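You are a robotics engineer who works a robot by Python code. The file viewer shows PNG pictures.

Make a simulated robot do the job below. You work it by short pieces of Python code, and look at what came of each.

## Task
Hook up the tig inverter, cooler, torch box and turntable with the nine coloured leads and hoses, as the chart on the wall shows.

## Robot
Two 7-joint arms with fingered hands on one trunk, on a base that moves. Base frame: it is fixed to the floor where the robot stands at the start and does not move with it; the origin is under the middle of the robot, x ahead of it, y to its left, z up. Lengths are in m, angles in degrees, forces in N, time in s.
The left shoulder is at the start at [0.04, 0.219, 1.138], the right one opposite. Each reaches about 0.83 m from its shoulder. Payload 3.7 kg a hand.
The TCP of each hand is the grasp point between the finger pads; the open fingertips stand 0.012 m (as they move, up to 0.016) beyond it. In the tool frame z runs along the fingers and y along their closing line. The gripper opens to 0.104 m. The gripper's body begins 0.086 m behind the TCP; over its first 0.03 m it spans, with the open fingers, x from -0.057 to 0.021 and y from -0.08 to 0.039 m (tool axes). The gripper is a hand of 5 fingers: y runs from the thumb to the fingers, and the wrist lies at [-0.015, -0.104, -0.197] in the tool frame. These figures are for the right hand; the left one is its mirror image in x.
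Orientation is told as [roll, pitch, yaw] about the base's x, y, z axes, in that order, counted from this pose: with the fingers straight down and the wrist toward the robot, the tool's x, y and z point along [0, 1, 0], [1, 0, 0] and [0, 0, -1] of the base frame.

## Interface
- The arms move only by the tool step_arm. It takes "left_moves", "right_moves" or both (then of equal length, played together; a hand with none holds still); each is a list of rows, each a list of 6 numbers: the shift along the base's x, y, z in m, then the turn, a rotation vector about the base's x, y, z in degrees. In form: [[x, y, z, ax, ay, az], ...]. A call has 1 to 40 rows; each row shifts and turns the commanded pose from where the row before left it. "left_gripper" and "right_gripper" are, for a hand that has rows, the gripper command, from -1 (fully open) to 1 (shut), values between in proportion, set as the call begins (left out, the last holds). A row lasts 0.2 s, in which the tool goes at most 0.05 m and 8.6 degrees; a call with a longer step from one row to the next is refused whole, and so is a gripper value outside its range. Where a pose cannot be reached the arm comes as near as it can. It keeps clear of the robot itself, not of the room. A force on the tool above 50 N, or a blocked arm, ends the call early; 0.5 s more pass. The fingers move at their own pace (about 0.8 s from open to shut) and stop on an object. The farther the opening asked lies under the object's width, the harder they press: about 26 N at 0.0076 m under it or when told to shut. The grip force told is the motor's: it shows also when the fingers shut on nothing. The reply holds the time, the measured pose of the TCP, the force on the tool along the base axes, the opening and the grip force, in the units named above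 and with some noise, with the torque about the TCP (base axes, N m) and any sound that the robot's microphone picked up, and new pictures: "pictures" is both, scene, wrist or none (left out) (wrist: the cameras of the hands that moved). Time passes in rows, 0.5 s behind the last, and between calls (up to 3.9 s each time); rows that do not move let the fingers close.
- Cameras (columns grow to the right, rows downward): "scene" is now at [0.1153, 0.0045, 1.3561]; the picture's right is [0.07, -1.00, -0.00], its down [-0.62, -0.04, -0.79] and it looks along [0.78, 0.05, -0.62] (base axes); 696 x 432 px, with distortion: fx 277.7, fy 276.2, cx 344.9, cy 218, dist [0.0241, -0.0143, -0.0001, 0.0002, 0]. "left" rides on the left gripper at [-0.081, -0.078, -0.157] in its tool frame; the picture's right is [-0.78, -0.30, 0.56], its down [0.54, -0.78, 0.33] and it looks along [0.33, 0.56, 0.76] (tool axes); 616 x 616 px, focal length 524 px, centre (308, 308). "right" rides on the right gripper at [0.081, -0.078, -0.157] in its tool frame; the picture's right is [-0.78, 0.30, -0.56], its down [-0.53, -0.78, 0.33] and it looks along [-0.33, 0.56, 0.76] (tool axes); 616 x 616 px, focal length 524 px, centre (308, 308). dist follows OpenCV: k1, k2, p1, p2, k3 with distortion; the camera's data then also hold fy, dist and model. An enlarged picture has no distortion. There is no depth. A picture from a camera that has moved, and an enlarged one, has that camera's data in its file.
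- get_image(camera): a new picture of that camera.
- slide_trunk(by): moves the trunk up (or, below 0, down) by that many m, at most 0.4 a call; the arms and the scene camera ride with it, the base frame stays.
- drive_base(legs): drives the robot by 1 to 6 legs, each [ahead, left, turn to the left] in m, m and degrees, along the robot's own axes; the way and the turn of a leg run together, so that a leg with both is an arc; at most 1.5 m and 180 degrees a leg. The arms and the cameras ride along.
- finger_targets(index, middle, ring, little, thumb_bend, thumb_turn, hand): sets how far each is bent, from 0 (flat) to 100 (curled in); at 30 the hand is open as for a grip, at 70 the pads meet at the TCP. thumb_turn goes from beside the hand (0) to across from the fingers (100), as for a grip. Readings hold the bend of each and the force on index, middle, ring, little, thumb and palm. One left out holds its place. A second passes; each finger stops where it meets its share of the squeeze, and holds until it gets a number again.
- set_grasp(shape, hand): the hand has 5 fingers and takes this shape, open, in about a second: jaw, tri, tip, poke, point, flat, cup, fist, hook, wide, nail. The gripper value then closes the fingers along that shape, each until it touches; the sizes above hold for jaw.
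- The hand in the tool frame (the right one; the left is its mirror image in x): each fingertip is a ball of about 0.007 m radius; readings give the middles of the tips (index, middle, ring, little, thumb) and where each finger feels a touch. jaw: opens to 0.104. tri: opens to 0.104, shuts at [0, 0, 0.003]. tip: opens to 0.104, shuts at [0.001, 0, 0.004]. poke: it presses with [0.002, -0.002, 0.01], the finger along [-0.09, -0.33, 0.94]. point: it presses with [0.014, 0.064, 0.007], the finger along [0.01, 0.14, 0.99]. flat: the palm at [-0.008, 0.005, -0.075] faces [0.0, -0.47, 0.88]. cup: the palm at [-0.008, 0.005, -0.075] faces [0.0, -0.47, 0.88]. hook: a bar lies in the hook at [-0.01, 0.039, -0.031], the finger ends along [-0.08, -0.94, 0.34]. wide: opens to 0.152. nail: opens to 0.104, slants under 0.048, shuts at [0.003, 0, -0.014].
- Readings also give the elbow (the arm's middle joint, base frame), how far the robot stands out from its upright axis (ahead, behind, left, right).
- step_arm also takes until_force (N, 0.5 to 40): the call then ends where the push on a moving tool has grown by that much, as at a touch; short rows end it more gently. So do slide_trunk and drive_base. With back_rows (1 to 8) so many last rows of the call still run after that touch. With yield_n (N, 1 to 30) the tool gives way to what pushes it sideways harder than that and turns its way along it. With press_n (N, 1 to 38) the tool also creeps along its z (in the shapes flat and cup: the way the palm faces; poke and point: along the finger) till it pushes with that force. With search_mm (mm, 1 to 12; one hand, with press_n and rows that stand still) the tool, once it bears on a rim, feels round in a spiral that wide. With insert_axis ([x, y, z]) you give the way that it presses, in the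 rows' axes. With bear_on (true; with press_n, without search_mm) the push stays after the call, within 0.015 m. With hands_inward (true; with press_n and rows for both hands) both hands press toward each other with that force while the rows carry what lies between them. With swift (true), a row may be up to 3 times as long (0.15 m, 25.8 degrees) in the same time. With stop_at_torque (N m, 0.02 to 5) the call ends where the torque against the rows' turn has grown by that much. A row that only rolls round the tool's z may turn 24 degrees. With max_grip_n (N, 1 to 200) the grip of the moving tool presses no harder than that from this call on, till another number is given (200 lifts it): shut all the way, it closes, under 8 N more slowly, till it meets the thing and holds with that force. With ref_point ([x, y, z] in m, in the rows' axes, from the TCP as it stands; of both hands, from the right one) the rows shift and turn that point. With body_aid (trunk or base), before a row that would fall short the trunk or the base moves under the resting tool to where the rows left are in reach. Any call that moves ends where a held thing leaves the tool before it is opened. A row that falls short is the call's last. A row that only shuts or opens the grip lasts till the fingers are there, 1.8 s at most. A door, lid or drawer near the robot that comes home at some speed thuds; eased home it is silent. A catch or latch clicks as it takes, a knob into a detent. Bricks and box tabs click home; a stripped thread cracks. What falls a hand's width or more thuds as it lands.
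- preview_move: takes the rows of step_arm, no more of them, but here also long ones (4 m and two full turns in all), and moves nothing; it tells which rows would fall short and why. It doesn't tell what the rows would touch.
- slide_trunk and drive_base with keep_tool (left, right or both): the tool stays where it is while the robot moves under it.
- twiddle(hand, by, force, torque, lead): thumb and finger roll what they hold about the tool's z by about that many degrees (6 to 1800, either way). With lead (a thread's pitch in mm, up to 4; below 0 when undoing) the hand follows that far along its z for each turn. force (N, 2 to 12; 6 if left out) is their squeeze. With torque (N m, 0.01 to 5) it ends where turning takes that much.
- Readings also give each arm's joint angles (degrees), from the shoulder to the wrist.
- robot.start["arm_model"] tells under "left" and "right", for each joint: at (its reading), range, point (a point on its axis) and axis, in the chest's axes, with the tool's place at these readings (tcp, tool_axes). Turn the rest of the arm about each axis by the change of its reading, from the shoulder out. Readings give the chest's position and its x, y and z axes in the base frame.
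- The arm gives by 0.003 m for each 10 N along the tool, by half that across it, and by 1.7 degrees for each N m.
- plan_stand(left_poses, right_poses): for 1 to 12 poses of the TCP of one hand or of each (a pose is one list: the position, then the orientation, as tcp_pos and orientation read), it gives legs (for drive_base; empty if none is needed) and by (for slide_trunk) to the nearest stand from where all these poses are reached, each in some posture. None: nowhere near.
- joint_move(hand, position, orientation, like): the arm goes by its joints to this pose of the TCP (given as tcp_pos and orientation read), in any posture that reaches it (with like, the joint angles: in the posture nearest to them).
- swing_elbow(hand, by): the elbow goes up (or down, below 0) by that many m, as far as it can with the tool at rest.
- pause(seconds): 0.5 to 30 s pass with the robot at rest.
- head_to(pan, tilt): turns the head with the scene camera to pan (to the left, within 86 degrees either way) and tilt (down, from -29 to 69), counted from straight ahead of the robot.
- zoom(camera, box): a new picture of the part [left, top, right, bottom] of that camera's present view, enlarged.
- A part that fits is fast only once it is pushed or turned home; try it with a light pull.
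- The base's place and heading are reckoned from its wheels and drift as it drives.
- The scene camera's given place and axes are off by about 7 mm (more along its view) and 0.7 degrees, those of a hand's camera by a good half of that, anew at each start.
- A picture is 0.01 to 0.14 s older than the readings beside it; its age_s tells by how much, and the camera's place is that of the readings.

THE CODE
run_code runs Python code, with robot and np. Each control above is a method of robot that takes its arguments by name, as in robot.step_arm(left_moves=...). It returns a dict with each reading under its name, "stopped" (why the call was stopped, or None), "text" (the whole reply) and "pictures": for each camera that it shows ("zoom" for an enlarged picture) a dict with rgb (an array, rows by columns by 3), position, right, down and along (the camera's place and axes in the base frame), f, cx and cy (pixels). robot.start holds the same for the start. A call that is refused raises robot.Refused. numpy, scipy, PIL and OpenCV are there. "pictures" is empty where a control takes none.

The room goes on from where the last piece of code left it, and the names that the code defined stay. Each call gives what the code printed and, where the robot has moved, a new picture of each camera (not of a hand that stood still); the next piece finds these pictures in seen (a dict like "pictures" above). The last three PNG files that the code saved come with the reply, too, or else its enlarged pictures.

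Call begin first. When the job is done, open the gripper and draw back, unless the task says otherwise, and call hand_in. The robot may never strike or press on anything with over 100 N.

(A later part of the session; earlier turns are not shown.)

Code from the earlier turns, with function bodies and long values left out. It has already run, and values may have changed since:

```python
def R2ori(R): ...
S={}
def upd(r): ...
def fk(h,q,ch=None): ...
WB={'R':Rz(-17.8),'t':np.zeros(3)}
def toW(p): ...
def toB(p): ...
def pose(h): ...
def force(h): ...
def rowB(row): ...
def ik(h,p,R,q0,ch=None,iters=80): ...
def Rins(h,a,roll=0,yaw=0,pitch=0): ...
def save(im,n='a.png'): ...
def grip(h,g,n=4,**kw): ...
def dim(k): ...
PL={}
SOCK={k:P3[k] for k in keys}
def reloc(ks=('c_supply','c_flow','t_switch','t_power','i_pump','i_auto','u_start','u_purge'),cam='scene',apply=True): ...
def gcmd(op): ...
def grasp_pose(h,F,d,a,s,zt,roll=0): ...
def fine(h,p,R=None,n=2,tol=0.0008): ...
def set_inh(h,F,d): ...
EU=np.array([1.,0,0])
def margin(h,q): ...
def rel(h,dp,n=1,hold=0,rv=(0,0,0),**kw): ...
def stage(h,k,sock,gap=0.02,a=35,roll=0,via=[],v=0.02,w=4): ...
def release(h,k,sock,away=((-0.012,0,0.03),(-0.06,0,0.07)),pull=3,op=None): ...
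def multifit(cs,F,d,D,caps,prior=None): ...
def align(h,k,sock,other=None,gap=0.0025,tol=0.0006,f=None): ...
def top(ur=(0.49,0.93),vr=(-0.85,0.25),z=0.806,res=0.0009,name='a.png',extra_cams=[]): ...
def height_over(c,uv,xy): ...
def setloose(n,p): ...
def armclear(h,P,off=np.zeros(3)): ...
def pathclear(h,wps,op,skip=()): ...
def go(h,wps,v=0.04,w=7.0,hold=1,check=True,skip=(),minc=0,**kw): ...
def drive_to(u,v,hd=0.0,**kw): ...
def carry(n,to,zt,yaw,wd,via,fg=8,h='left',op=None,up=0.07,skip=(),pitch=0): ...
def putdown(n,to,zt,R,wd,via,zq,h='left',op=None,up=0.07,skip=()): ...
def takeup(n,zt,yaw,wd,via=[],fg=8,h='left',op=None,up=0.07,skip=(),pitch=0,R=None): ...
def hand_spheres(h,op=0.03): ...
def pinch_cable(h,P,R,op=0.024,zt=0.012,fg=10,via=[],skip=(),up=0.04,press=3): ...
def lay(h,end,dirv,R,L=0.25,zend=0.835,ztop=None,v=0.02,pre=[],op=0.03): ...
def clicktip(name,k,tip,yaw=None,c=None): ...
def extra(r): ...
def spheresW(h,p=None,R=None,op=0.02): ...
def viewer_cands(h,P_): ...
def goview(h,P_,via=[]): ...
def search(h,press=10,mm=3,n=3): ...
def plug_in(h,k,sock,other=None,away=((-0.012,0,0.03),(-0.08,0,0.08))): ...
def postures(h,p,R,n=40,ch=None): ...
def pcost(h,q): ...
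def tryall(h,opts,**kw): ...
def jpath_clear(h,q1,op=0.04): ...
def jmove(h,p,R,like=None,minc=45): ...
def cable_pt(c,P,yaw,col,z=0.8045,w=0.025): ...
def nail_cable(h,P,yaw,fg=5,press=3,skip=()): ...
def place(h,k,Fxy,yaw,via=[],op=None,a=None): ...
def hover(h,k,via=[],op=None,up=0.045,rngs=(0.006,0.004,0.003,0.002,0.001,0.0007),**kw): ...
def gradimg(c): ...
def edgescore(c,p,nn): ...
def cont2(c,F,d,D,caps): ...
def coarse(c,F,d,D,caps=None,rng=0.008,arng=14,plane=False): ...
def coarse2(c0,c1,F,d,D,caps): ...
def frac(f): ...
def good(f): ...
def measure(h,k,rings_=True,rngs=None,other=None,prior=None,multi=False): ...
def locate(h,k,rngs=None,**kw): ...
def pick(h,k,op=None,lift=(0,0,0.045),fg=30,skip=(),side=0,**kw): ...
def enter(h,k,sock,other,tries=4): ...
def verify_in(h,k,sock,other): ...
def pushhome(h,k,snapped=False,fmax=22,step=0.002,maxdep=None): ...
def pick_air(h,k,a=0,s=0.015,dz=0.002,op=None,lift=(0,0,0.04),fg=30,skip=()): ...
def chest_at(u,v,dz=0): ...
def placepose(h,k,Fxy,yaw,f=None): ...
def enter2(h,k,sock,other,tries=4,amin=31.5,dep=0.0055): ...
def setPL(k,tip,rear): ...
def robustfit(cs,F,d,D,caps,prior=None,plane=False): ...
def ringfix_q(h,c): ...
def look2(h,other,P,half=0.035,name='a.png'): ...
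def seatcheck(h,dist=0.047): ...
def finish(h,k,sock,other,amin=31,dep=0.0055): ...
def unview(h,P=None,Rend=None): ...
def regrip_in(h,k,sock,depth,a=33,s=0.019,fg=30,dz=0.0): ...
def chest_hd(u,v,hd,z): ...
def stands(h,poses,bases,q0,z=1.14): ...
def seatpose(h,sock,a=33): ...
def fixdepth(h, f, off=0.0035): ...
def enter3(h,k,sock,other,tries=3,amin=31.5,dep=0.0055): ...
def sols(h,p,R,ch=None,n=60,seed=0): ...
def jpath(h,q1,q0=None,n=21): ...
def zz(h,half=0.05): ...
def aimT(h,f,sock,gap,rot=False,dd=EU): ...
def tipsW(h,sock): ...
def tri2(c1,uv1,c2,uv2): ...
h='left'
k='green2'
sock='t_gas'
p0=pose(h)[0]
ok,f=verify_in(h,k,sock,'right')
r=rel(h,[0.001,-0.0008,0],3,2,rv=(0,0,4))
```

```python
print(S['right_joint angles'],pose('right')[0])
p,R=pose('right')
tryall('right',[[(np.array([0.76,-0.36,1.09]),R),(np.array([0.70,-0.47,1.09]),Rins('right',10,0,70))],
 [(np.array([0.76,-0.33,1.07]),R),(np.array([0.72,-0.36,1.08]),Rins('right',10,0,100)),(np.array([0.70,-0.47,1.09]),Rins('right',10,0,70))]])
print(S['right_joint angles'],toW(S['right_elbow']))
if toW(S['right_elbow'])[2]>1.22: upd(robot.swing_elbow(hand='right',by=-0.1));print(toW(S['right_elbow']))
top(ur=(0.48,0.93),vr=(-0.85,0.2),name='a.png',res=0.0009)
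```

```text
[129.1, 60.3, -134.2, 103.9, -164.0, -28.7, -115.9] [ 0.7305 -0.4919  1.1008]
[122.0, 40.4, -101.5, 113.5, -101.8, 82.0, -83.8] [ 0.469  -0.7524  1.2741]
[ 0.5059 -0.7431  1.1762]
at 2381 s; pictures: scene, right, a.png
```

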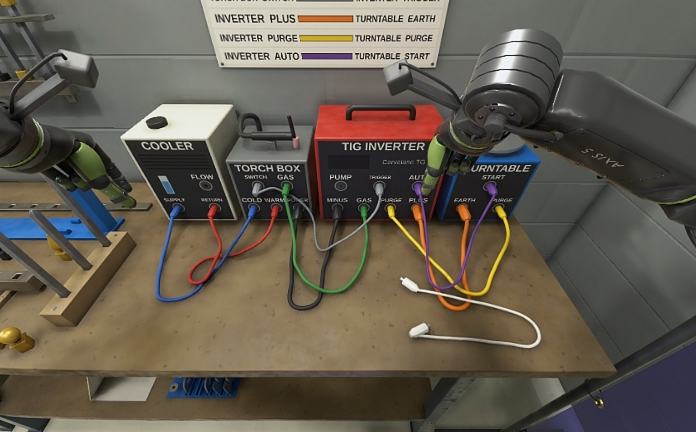

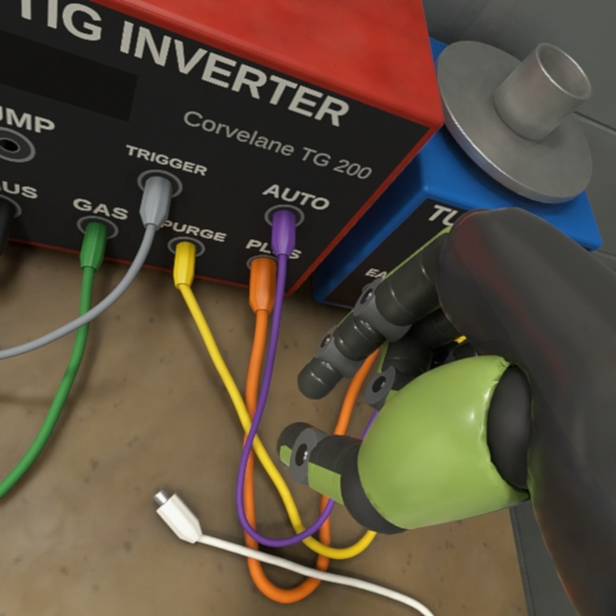

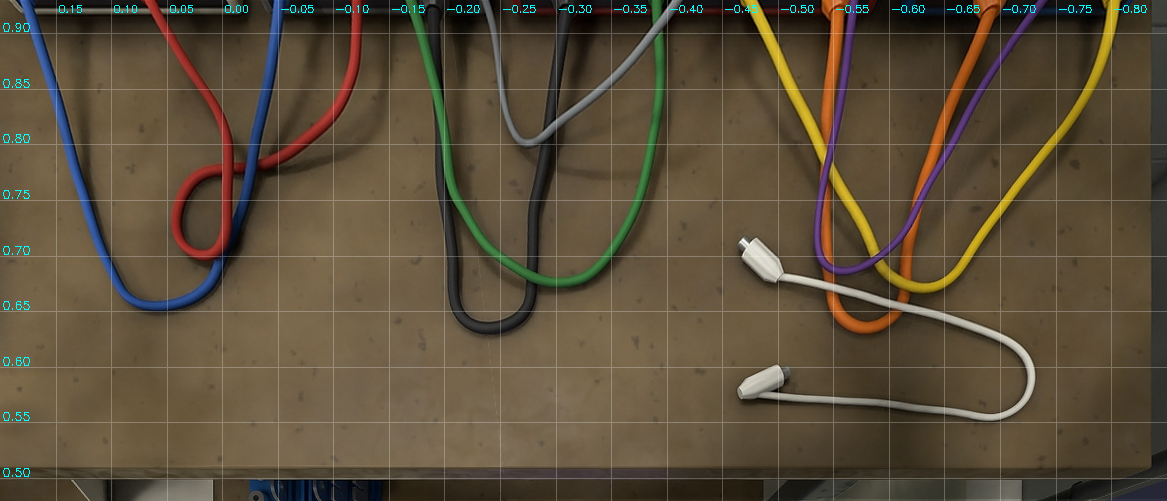

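```python
h='right';k='white2';setPL(k,(0.712,-0.465),(0.68,-0.50))
p,R=grasp_pose(h,*PL[k],37,0.018,0.0125)
stands(h,[(p,R),(SOCK['i_pump']-0.016*EU,Rins(h,36))],[(0.211,-0.336),(0.19,-0.3),(0.218,-0.25),(0.218,-0.2)],S[h+'_joint angles'])
f=hover(h,k,a=37,s=0.018)
print(S[h+'_joint angles'],toW(S['right_elbow']))
```

```text
white2 [ 0.7053 -0.4724  0.8097] 47.6
(0.211, -0.336) [103, 28, -146, 121, -163, 67, 5] e0.010 m1 (116, 'link3', 'table') | [84, -22, -90, 23, -144, 91, -32] e0.010 m1 (106, 'link3', 'inv')
(0.19, -0.3) [105, 39, -145, 118, -163, 60, -6] e0.027 m1 (126, 'link3', 'table') | [84, -22, -90, 15, -143, 86, -37] e0.006 m1 (104, 'link3', 'inv')
(0.218, -0.25) [8, 53, -26, 122, -163, 65, -77] e0.033 m1 (117, 'link3', 'table') | [76, -3, -72, 50, -163, 103, -35] e0.000 m1 (100, 'link3', 'inv')
(0.218, -0.2) [-4, 36, -3, 121, -163, 63, -102] e0.003 m1 (97, 'link3', 'table') | [74, 5, -70, 60, -163, 104, -37] e0.000 m1 (100, 'link3', 'inv')
clear []
Traceback (most recent call last):
  File "code274", line 4, in <module>
    f=hover(h,k,a=37,s=0.018)
  File "code98", line 5, in hover
    r=go(h,via+[(p+[0,0,up]-0.04*unit(d*[1,1,0])-R[:,1]*0.008,R)],**{h+'_gripper':gcmd(op)});upd(robot.pause(seconds=0.5))
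  File "code62", line 36, in go
    if not t.startswith('every row'): raise RuntimeError(t.split('\n')[0])
                                      ^^^^^^^^^^^^^^^^^^^^^^^^^^^^^^^^^^^^
RuntimeError: right hand would fall short: row 7 (row 7: joint 5 at its end (1 is at the shoulder); short by 0.019 m and 3.0 degrees; another posture of the arm reaches the last pose; with body_aid the robot looks for a place from which the rows are in reach)
at 2381 s; pictures: scene
```

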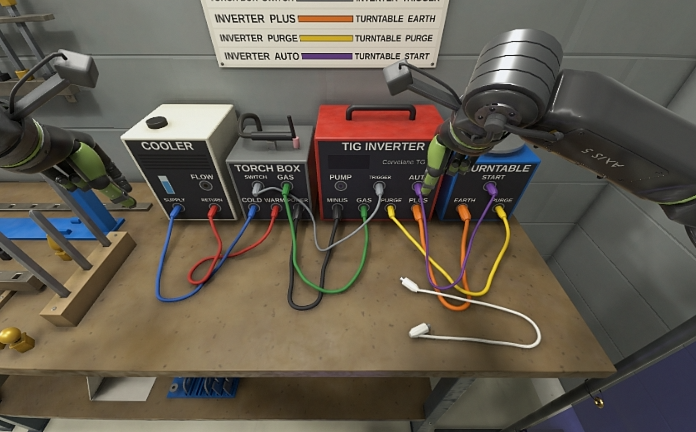

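```python
go('left',[(np.array([0.66,-0.07,1.12]),Rins('left',15,0,-55))])
r=drive_to(0.175,-0.27,0);reloc(['c_flow','i_pump'])
Pt=np.array([0.68,-0.45,1.08]);Rt=Rins('right',20,0,55)
q1,e=ik('right',Pt,Rt,[105,55,-90,112,62,-90,105]);print(q1.round(0),e,margin('right',q1))
for o in jpath('right',q1,n=9):print(o)
print(pose('left')[0])
stands(h,[(p,R),(SOCK['i_pump']-0.016*EU,Rins(h,36))],[(0.175,-0.27),(0.218,-0.25),(0.218,-0.2),(0.218,-0.16)],q1)
```

```text
reloc 2 shift mm [-0.3  1.1] deg 0.01 res mm [0.13 0.1 ] base [ 0.18  -0.271 -0.123]
[106.  50. -87. 117.  66. -90. 108.] 0.0 25.460653816120526
((197, 'idx2', 'inv'), (265, 'link1', 'curtain'), [0.66, -0.4, 1.09], [0.47, -0.67, 1.18])
((237, 'idx2', 'inv'), (260, 'link1', 'curtain'), [0.61, -0.29, 1.1], [0.47, -0.68, 1.18])
((302, 'idx2', 'inv'), (254, 'link1', 'curtain'), [0.57, -0.22, 1.17], [0.46, -0.69, 1.19])
((289, 'cam', 'inv'), (248, 'link1', 'curtain'), [0.57, -0.2, 1.26], [0.46, -0.69, 1.19])
((293, 'cam', 'inv'), (242, 'link1', 'curtain'), [0.63, -0.23, 1.31], [0.45, -0.7, 1.2])
((296, 'thumb', 'inv'), (237, 'link1', 'curtain'), [0.69, -0.27, 1.31], [0.45, -0.7, 1.2])
((226, 'thumb', 'inv'), (231, 'link1', 'curtain'), [0.74, -0.33, 1.25], [0.44, -0.71, 1.2])
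((171, 'idx', 'inv'), (226, 'link1', 'curtain'), [0.74, -0.39, 1.16], [0.43, -0.71, 1.21])
((188, 'idx2', 'inv'), (220, 'link1', 'curtain'), [0.68, -0.45, 1.08], [0.43, -0.72, 1.21])
[ 0.6233 -0.0047  1.1218]
(0.175, -0.27) [69, 57, -101, 114, 12, -59, 144] e0.000 m28 (109, 'link3', 'table') | [84, -17, -88, 18, 34, -85, 142] e0.038 m6 (106, 'link3', 'inv')
(0.218, -0.25) [68, 64, -103, 122, 7, -60, 146] e0.000 m22 (109, 'link3', 'table') | [83, -3, -87, 48, 34, -98, 151] e0.000 m17 (100, 'link3', 'inv')
(0.218, -0.2) [68, 72, -103, 120, 7, -51, 143] e0.000 m24 (109, 'link3', 'table') | [83, 6, -88, 58, 35, -99, 152] e0.000 m16 (100, 'link3', 'inv')
(0.218, -0.16) [69, 77, -104, 117, 8, -43, 141] e0.000 m27 (109, 'link3', 'table') | [84, 13, -89, 64, 36, -97, 151] e0.000 m18 (100, 'link3', 'inv')
at 2384 s; pictures: scene, right, left, 3611_zoom.png, 3612_zoom.png
```

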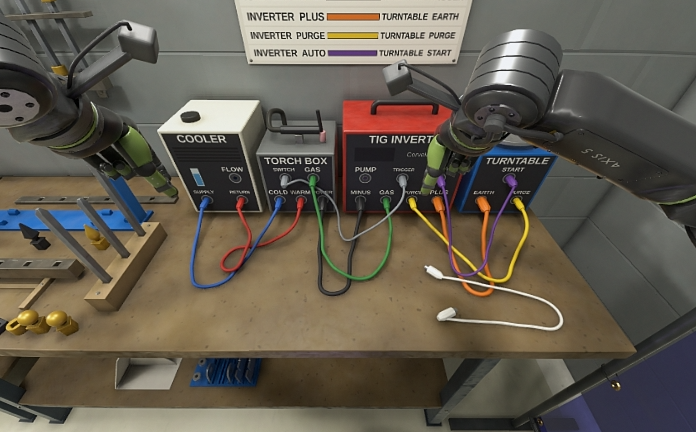

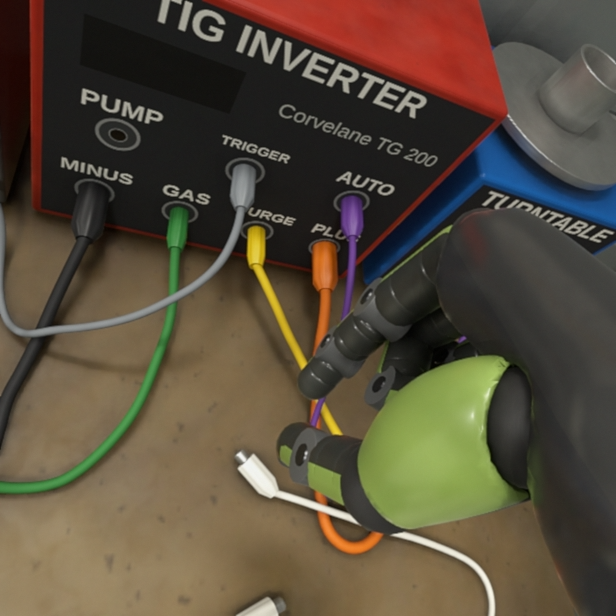

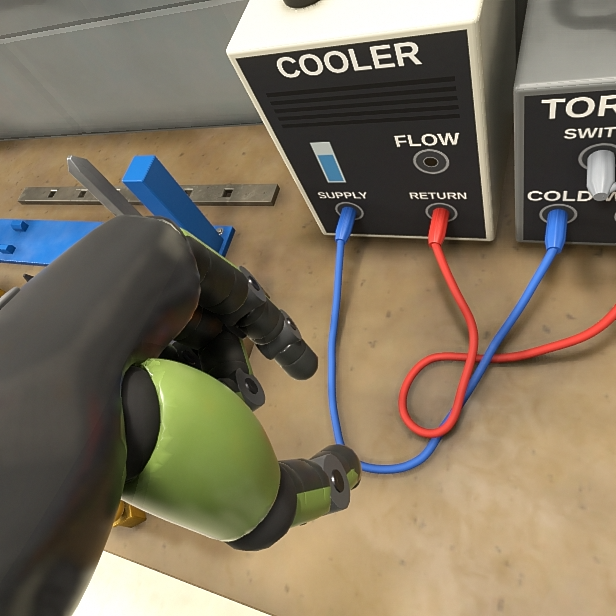

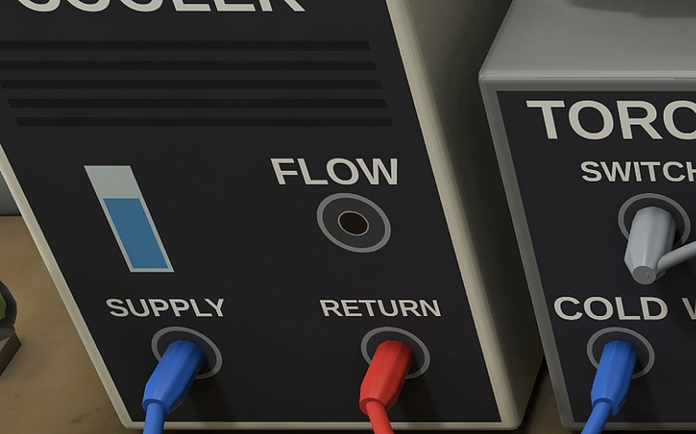

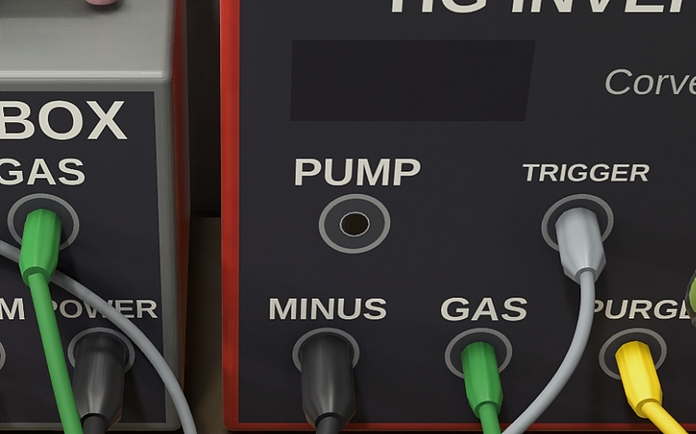

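```python
go('left',[(np.array([0.54,0.10,1.15]),Rins('left',15,0,-60))])
r=upd(robot.joint_move(hand='right',position=[float(x) for x in toB(Pt)],orientation=[float(x) for x in R2ori(WB['R'].T@Rt)],like=[float(x) for x in q1]))
print(r['stopped'],S['right_joint angles'],extra(r))
f=hover(h,k,a=37,s=0.018)
print(S[h+'_joint angles'],toW(S['right_elbow']))
```

```text
Traceback (most recent call last):
  File "code276", line 2, in <module>
    r=upd(robot.joint_move(hand='right',position=[float(x) for x in toB(Pt)],orientation=[float(x) for x in R2ori(WB['R'].T@Rt)],like=[float(x) for x in q1]))
          ~~~~~~~~~~~~~~~~^^^^^^^^^^^^^^^^^^^^^^^^^^^^^^^^^^^^^^^^^^^^^^^^^^^^^^^^^^^^^^^^^^^^^^^^^^^^^^^^^^^^^^^^^^^^^^^^^^^^^^^^^^^^^^^^^^^^^^^^^^^^^^^^^^^
Refused: it found no way there; nothing moved
at 2386 s; pictures: scene, left
```

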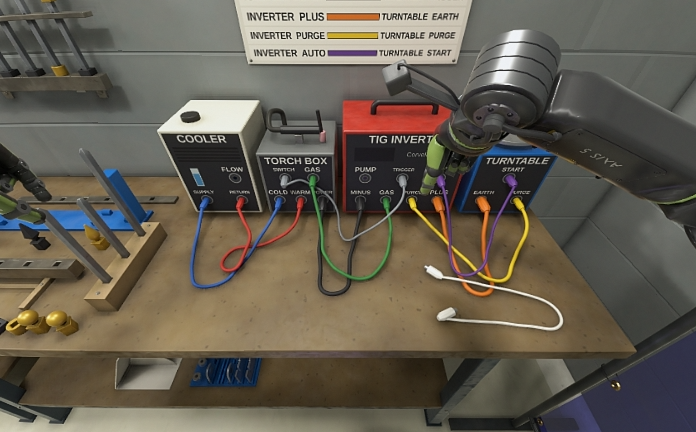

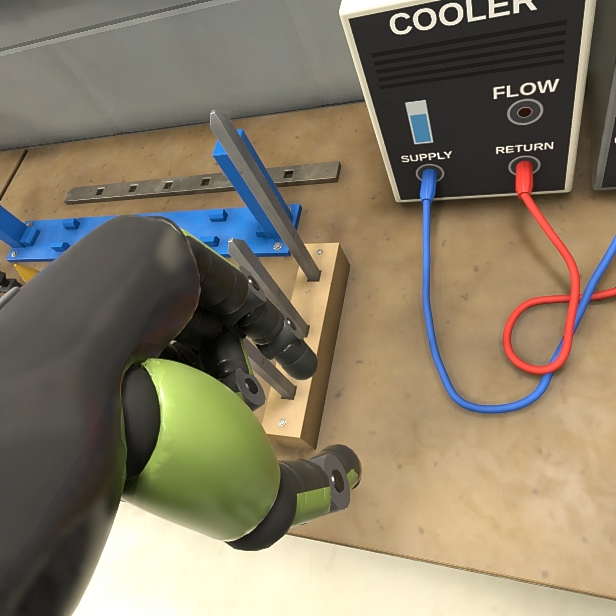

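```python
def jsteps(h,q1,ts=(0.35,0.68,1.0)):
    q0=np.array(S[h+'_joint angles'],float)
    for t in ts:
        q=q0*(1-t)+np.array(q1)*t;p,R,P=fk(h,q)
        r=upd(robot.joint_move(hand=h,position=[float(x) for x in toB(p)],orientation=[float(x) for x in R2ori(WB['R'].T@R)],like=[float(x) for x in q]))
        print(t,r['stopped'],S[h+'_joint angles'],extra(r))
jsteps('right',q1)
f=hover(h,k,a=37,s=0.018)
print(S[h+'_joint angles'],toW(S['right_elbow']))
```

```text
0.35 None [110.4, 43.4, -89.1, 115.2, -37.4, 29.0, -32.5] []
0.68 None [105.3, 46.3, -83.9, 116.6, 7.0, -28.2, 47.1] []
1.0 None [105.5, 49.6, -85.9, 117.9, 65.8, -90.4, 107.9] []
clear []
locate white2 [ 0.7036 -0.4724  0.8104] yaw 45.9 pitch -0.6 moved [-1.7 -0.   0.7] [(163, 186, -0.11)] 
[70.2, 66.4, -98.4, 125.4, 14.0, -61.7, 139.8] [ 0.3526 -0.7763  1.098 ]
at 2396 s; pictures: scene, right, 3625_zoom.png
```

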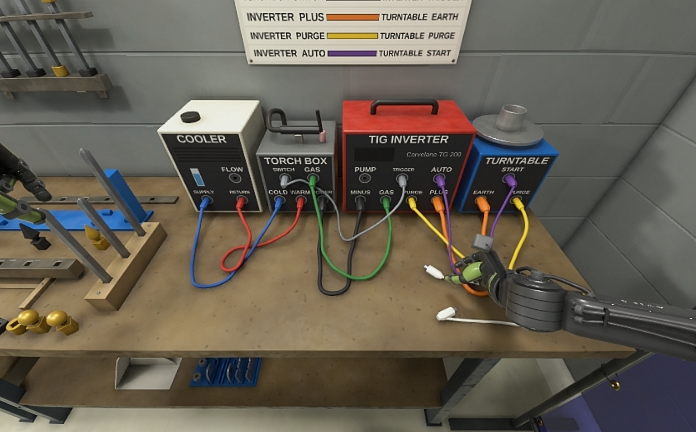

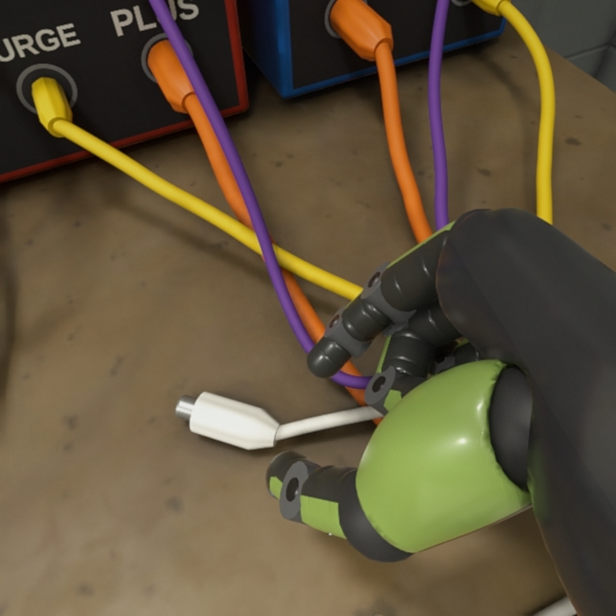

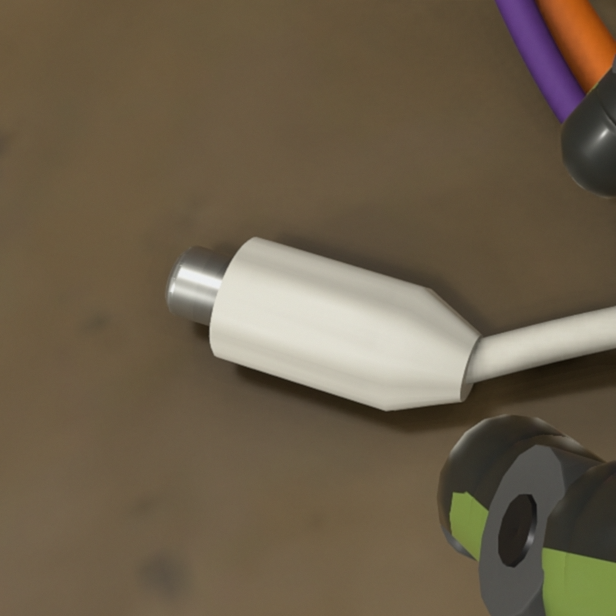

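```python
def pick2(h,k,a=37,s=0.018,zt=0.0125,fg=30,lift=0.04):
    F,d=PL[k];p,R=grasp_pose(h,F,d,a,s,zt)
    go(h,[(p+[0,0,0.03]-0.01*d,R),(p+[0,0,0.013],R)],v=0.008,hold=2,**{h+'_gripper':gcmd(2*dim(k)[0]+0.012)});fine(h,p+[0,0,0.013],R)
    locate(h,k);F,d=PL[k];p,R=grasp_pose(h,F,d,a,s,zt)
    go(h,[(p+[0,0,0.011],R)],v=0.004,hold=1,check=False)
    r=rel(h,p+[0,0,0.0015]-pose(h)[0],6,2,until_force=3);grip(h,gcmd(2*dim(k)[0]+0.007),2);print('pre',((pose(h)[0]-p)*1000).round(1),force(h).round(1),S[h+'_finger forces'],S[h+'_fingertips'][0],S[h+'_fingertips'][4])
    if pose(h)[0][2]-p[2]>0.005: raise RuntimeError('early touch')
    grip(h,gcmd(2*dim(k)[0]+0.011),2);r=rel(h,[0,0,p[2]-pose(h)[0][2]],2,2);print('at',((pose(h)[0]-p)*1000).round(1),force(h).round(1),S[h+'_finger forces'])
    r=grip(h,1,7,max_grip_n=fg);print('shut',S[h+'_opening'],S[h+'_finger forces'],force(h).round(1),extra(r))
    set_inh(h,F,d)
    r=go(h,[(pose(h)[0]+[0,0,lift],None)],v=0.008,hold=2);print('lifted',S[h+'_opening'],S[h+'_finger forces'],S[h+'_fingertips'][0],S[h+'_fingertips'][4])
    return measure(h,k,rings_=False)
f=pick2(h,k,a=37,s=0.019,zt=0.0125)
```

```text
locate white2 [ 0.7026 -0.4731  0.8096] yaw 45.0 pitch -2.7 moved [-1.  -0.7 -0.8] [(145, 165, -0.11)] 
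pre [1.  1.8 2.5] [-0.5 -0.3  0.9] [0.0, 0.0, 0.0, 0.1, 0.1, 0.1] [-0.0002, 0.0194, 0.0032] [-0.0006, -0.0214, 0.0034]
at [ 0.5  0.5 -0.2] [ 0.7 -0.   0.8] [0.0, 0.0, 0.0, 0.0, 1.0, 0.0]
shut 0.0086 [12.8, 0.0, 0.0, 0.1, 14.2, 0.0] [0.8 0.2 1.5] []
lifted 0.0081 [12.5, 0.0, 0.0, 0.1, 12.4, 0.1] [0.0008, 0.0131, 0.0049] [-0.0012, -0.0144, 0.0034]
  tip [ 0.7079 -0.4639  0.8463] yaw 49.0 pitch -4.5 | toolF [12.9 -0.2 15.1] a 41.7 dy -0.07 [(95, 102, -0.03)]
at 2409 s; pictures: scene, right, 3632_zoom.png, 3644_zoom.png
```

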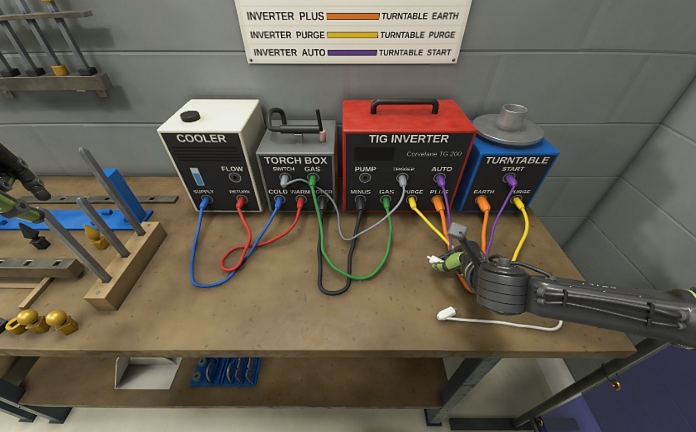

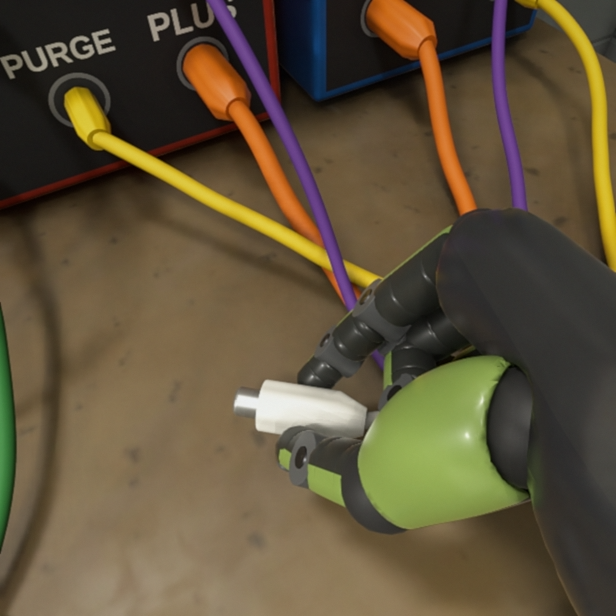

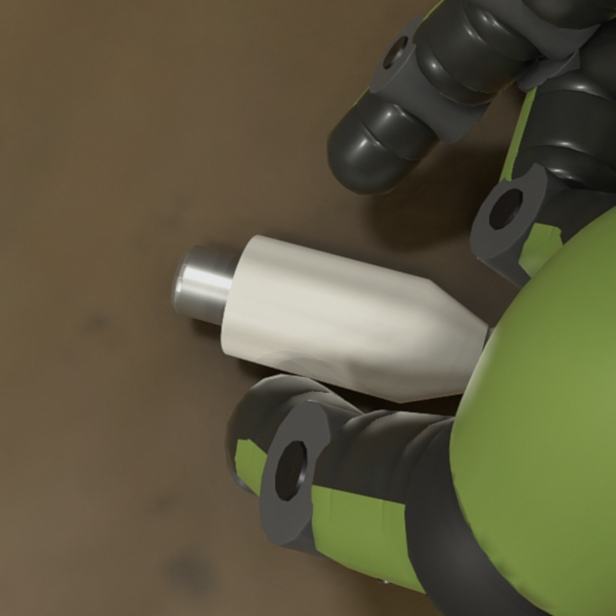

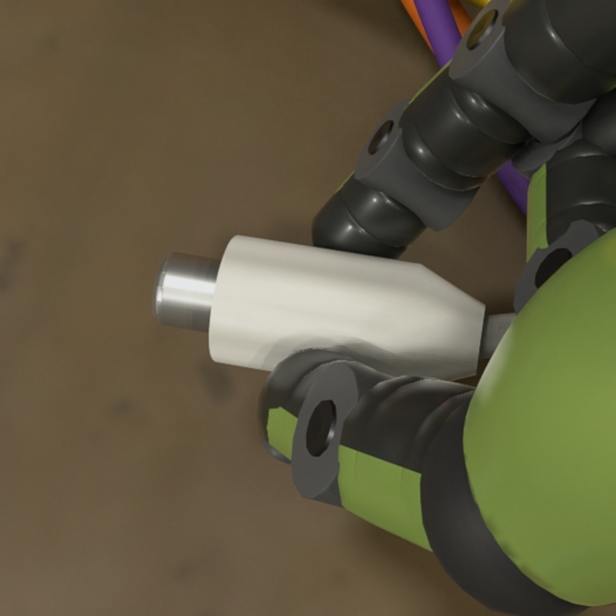

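```python
fixdepth(h,f)
go(h,[(np.array([0.72,-0.46,0.92]),None),(np.array([0.76,-0.42,0.96]),Rins(h,38,0,22))],v=0.02)
go('left',[(np.array([0.60,-0.0,1.15]),Rins('left',15,0,-60))])
r=drive_to(0.218,-0.215,0);reloc(['c_flow','i_pump'])
sock='i_pump';f=measure(h,k,rings_=False);fixdepth(h,f)
stage(h,k,sock,gap=0.035,a=38);print(seatcheck(h,0.05),S[h+'_finger forces'])
```

```text
depth shift mm -0.1 [12.9 -0.3 15. ]
reloc 2 shift mm [0.6 0.9] deg -0.01 res mm [0.04 0.04] base [ 0.214 -0.214 -0.033]
  tip [ 0.8256 -0.347   0.9576] yaw 27.2 pitch -0.3 | toolF [14.  -1.9 14.1] a 38.1 dy -0.09 [(102, 102, -0.16)] 
depth shift mm 0.4 [13.9 -1.8 14.4]
clear at seat [(6, 'thumb', 'inv'), (9, 'idx', 'inv'), (20, 'idx1', 'inv'), (21, 'th2', 'inv')]
[] [80.9, 7.3, -87.7, 69.8, 33.9, -110.1, 162.9] 0.008
seat: every row is in reach [  82.    1.  -88.   50.   33. -100.  156.] 15
True [12.6, 0.1, 0.0, 0.1, 12.5, 0.0]
at 2417 s; pictures: scene, right, left, 3654_zoom.png, 3655_zoom.png, 3658_zoom.png
```

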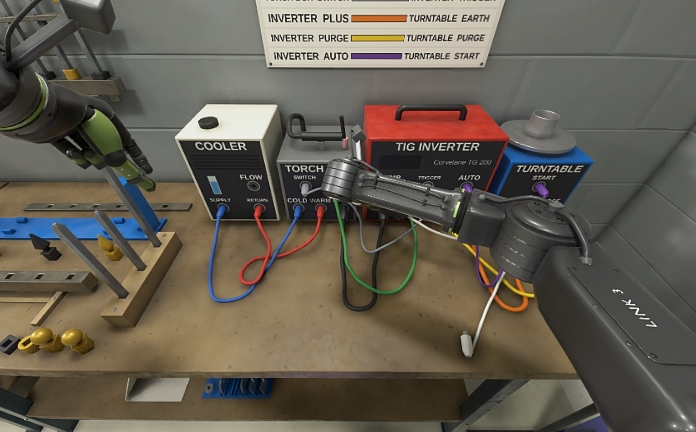

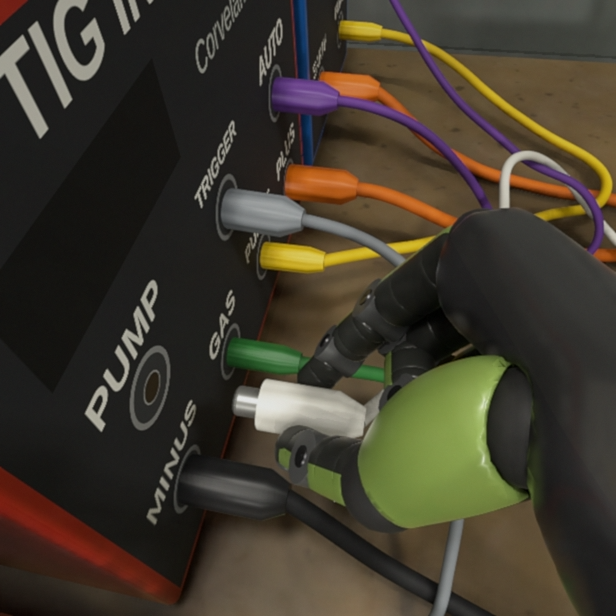

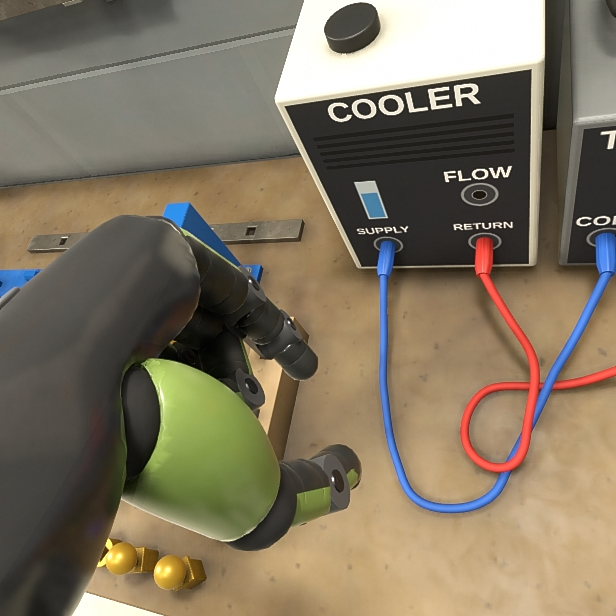

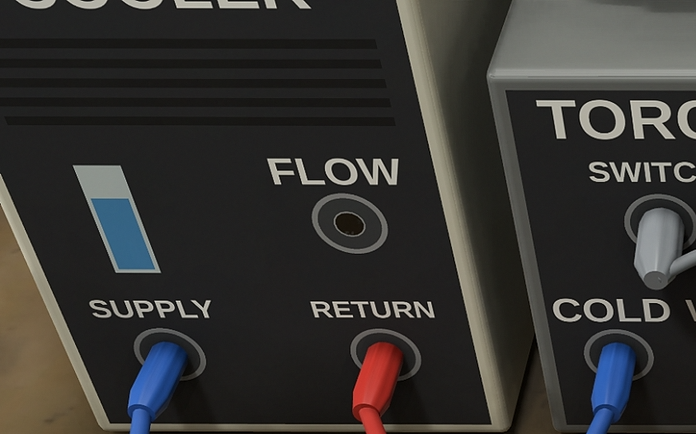

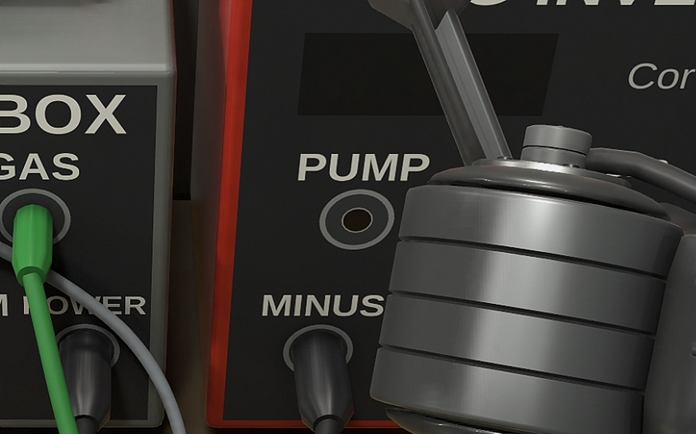

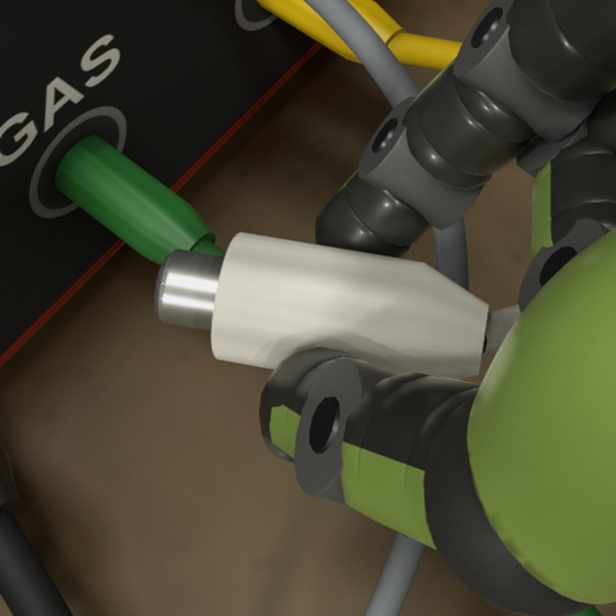

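```python
print(goview('left',SOCK[sock]-0.03*EU))
f=measure(h,k,other='left');i1=np.hstack(f['ims'])
if good(f):
    aimT(h,f,sock,0.015,rot=True)
    f=measure(h,k,other='left');print(((f['tip']-SOCK[sock])*1000).round(1),force(h).round(1),S[h+'_finger forces'],S[h+'_opening'])
save(np.vstack([i1,np.hstack(f['ims'])]))
```

```text
viewer [ 0.8449 -0.0931  0.996 ] [ 25. -39. -84.] [61.6, 41.5, -54.9, 74.9, 129.6, -42.7, -84.5]
True
  tip [ 0.8777 -0.3228  0.9346] yaw 1.2 pitch 1.3 | toolF [14.2 -0.9 16.1] a 37.2 dy -0.11 [(102, 104, -0.05), (86, 101, -0.04)] 
  tip [ 0.8946 -0.3211  0.9366] yaw 0.2 pitch 0.1 | toolF [13.1 -1.4 16.1] a 37.1 dy -0.11 [(101, 103, 0.0), (80, 90, -0.02)] 
[-16.3   1.    1.2] [-0.9  0.2 -0.8] [12.6, 0.1, 0.0, 0.0, 12.4, 0.0] 0.008
at 2423 s; pictures: scene, right, left, a.png
```

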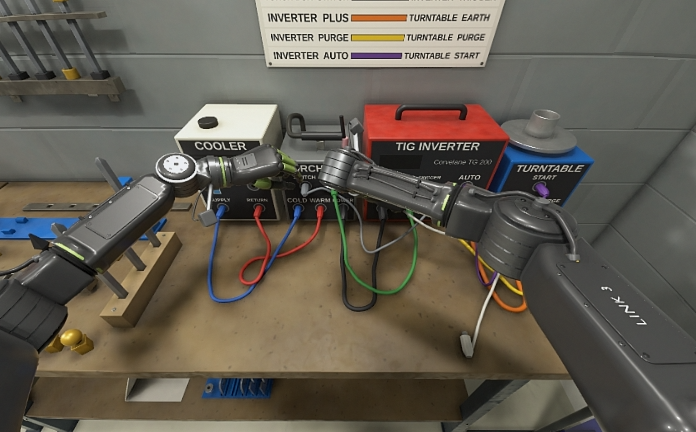

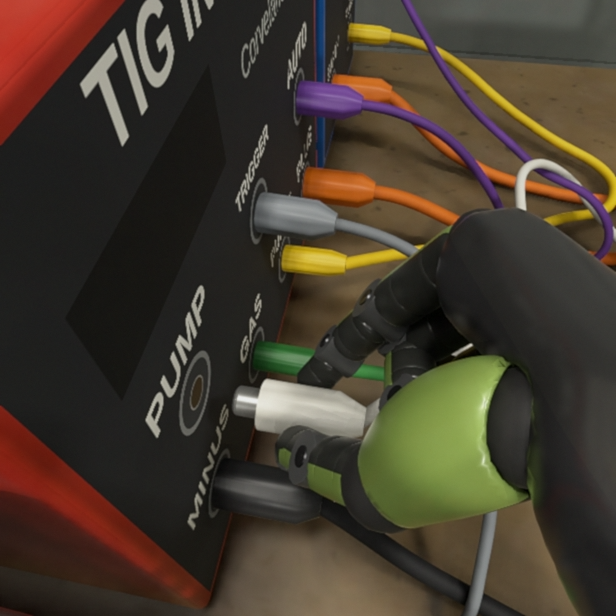

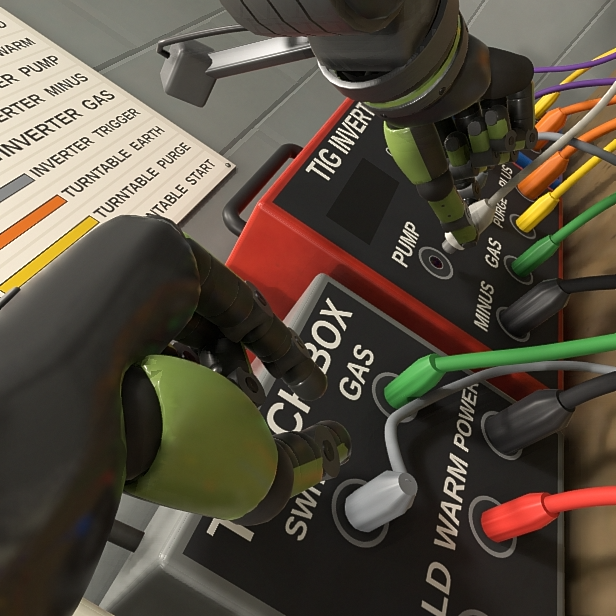

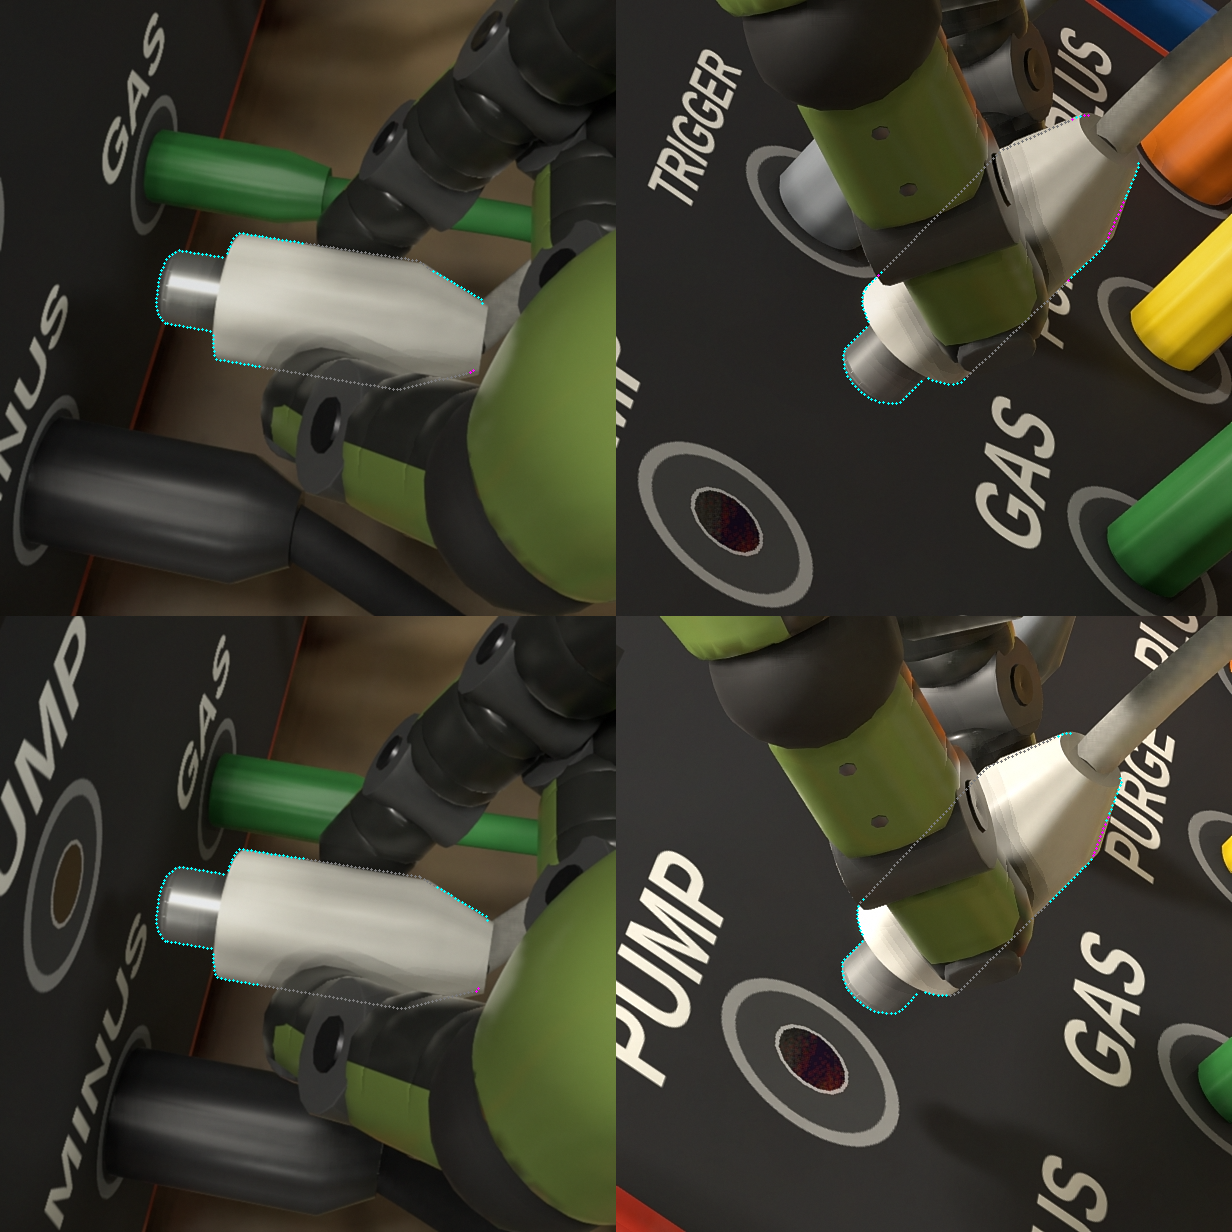

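```python
def closein(h,k,sock,other,f,dep=0.0035):
    aimT(h,f,sock,0.005)
    for i in range(4):
        f=measure(h,k,other=other);e=f['tip']-SOCK[sock];print((e*1000).round(1),force(h).round(1),S[h+'_finger forces'])
        if not good(f): save(np.hstack(f['ims']));print('bad fit');return None
        if np.hypot(e[1],e[2])<0.0006 and e[0]>-0.0052:break
        if i<3:aimT(h,f,sock,0.004)
    if np.hypot(e[1],e[2])>0.001: print('not centred');return None
    p0=pose(h)[0];L=(dep-e[0])/6
    r=upd(robot.step_arm(**{h+'_moves':[rowB([0,-e[1]*0.7,-e[2]*0.7,0,0,0])]+[rowB([L,0,0,0,0,0])]*6+[[0]*6]*2},until_force=4));print('moved',((pose(h)[0]-p0)*1000).round(1),force(h).round(1),r['stopped'],S[h+'_finger forces'],tipsW(h,sock))
    f=measure(h,k,other=other);print(((f['tip']-SOCK[sock])*1000).round(1));save(np.hstack([c['rgb'] for c in f['cs']]));return f
f=closein(h,k,sock,'left',f,dep=0.0045)
```

```text
tip [ 0.9063 -0.3226  0.9348] yaw 0.4 pitch 0.2 | toolF [12.4 -2.6 16.1] a 36.8 dy -0.11 [(94, 102, 0.01), (75, 89, -0.08)] 
[-4.5 -0.5 -0.6] [-0.9 -0.3  0.5] [12.6, 0.1, 0.0, 0.0, 12.4, 0.0]
  tip [ 0.9072 -0.3218  0.9359] yaw 0.3 pitch 0.1 | toolF [14.2 -1.5 14.4] a 36.9 dy -0.11 [(98, 101, 0.06), (70, 80, -0.03)] 
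[-3.6  0.3  0.5] [0.1 0.5 0.2] [12.6, 0.0, 0.0, 0.1, 12.3, 0.0]
  tip [ 0.9072 -0.3218  0.9359] yaw 0.3 pitch 0.1 | toolF [14.2 -1.5 14.3] a 36.9 dy -0.11 [(98, 101, 0.05), (68, 80, -0.02)] 
[-3.6  0.3  0.5] [-0.7 -0.4 -1.2] [12.7, 0.0, 0.0, 0.1, 12.3, 0.1]
moved [ 7.2 -1.2  1.6] [-3.2 -0.1  0.7] None [21.2, 0.0, 0.0, 0.1, 20.5, 0.0] [array([-25.2, -13.2,   1.1]), array([-25.9,  13.3,   0.6])]
  tip [ 0.9126 -0.3226  0.9349] yaw 2.4 pitch 0.3 | toolF [11.1 -1.7 15.2] a 36.8 dy -0.15 [(67, 90, 0.06), (68, 90, -0.04)] 
[ 1.8 -0.5 -0.5]
at 2430 s; pictures: scene, right, a.png
```

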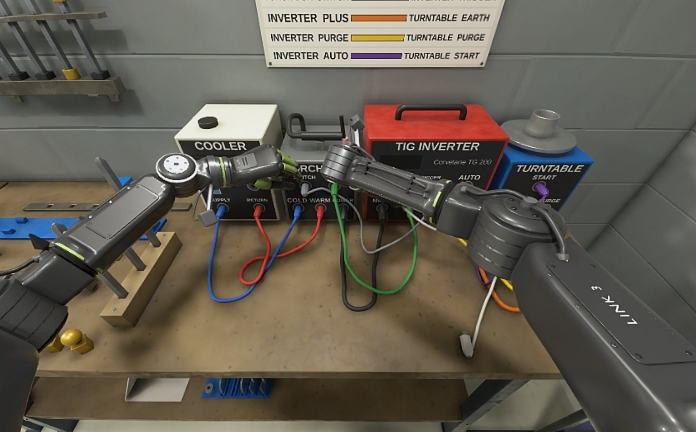

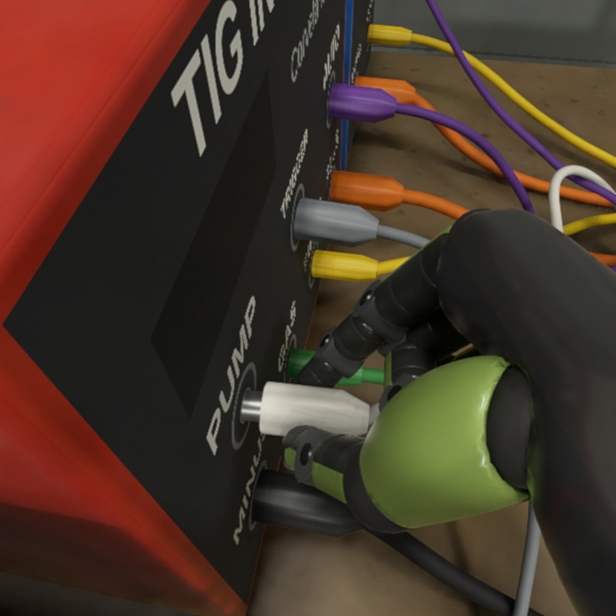

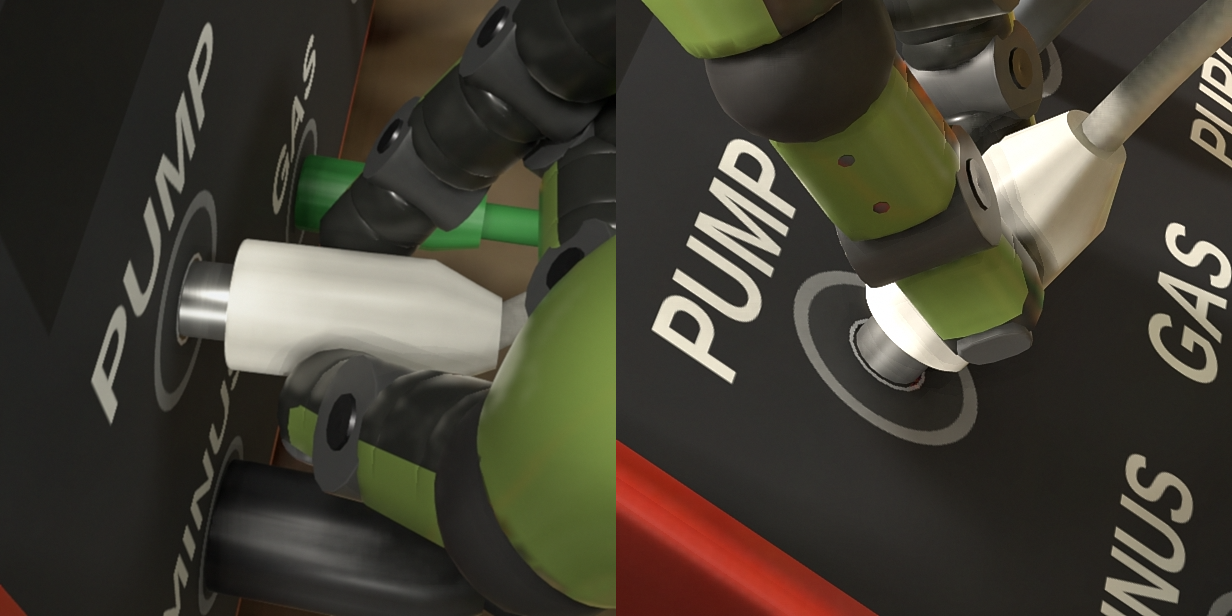

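```python
r=rel(h,[0.001,0.001,0],3,2,rv=(0,0,-4));print(force(h).round(1),tipsW(h,sock),S[h+'_joint angles'])
sn=pushhome(h,k,maxdep=0.0125,fmax=19);print(tipsW(h,sock))
look2(h,'left',SOCK[sock]-0.015*EU,name='a.png')
```

```text
[-1.5  1.   0.5] [array([-25.4,  -9.6,   0.7]), array([-23.5,  17.9,   1.1])] [82.0, -2.0, -86.3, 47.8, 33.4, -104.6, 157.1]
2.1:-4,1,0 2.2:-7,1,-0 3.8:-9,-1,1 7.3:-8,0,1['heard: snap'] 7.6:-9,-0,0 7.3:-15,-1,0
snapped True 0.0069 [27.7, 0.0, 0.0, 0.0, 27.8, 0.1]
[array([-18.8, -10.1,   0.3]), array([-17.1,  15.4,   0.7])]
at 2436 s; pictures: scene, right, a.png
```

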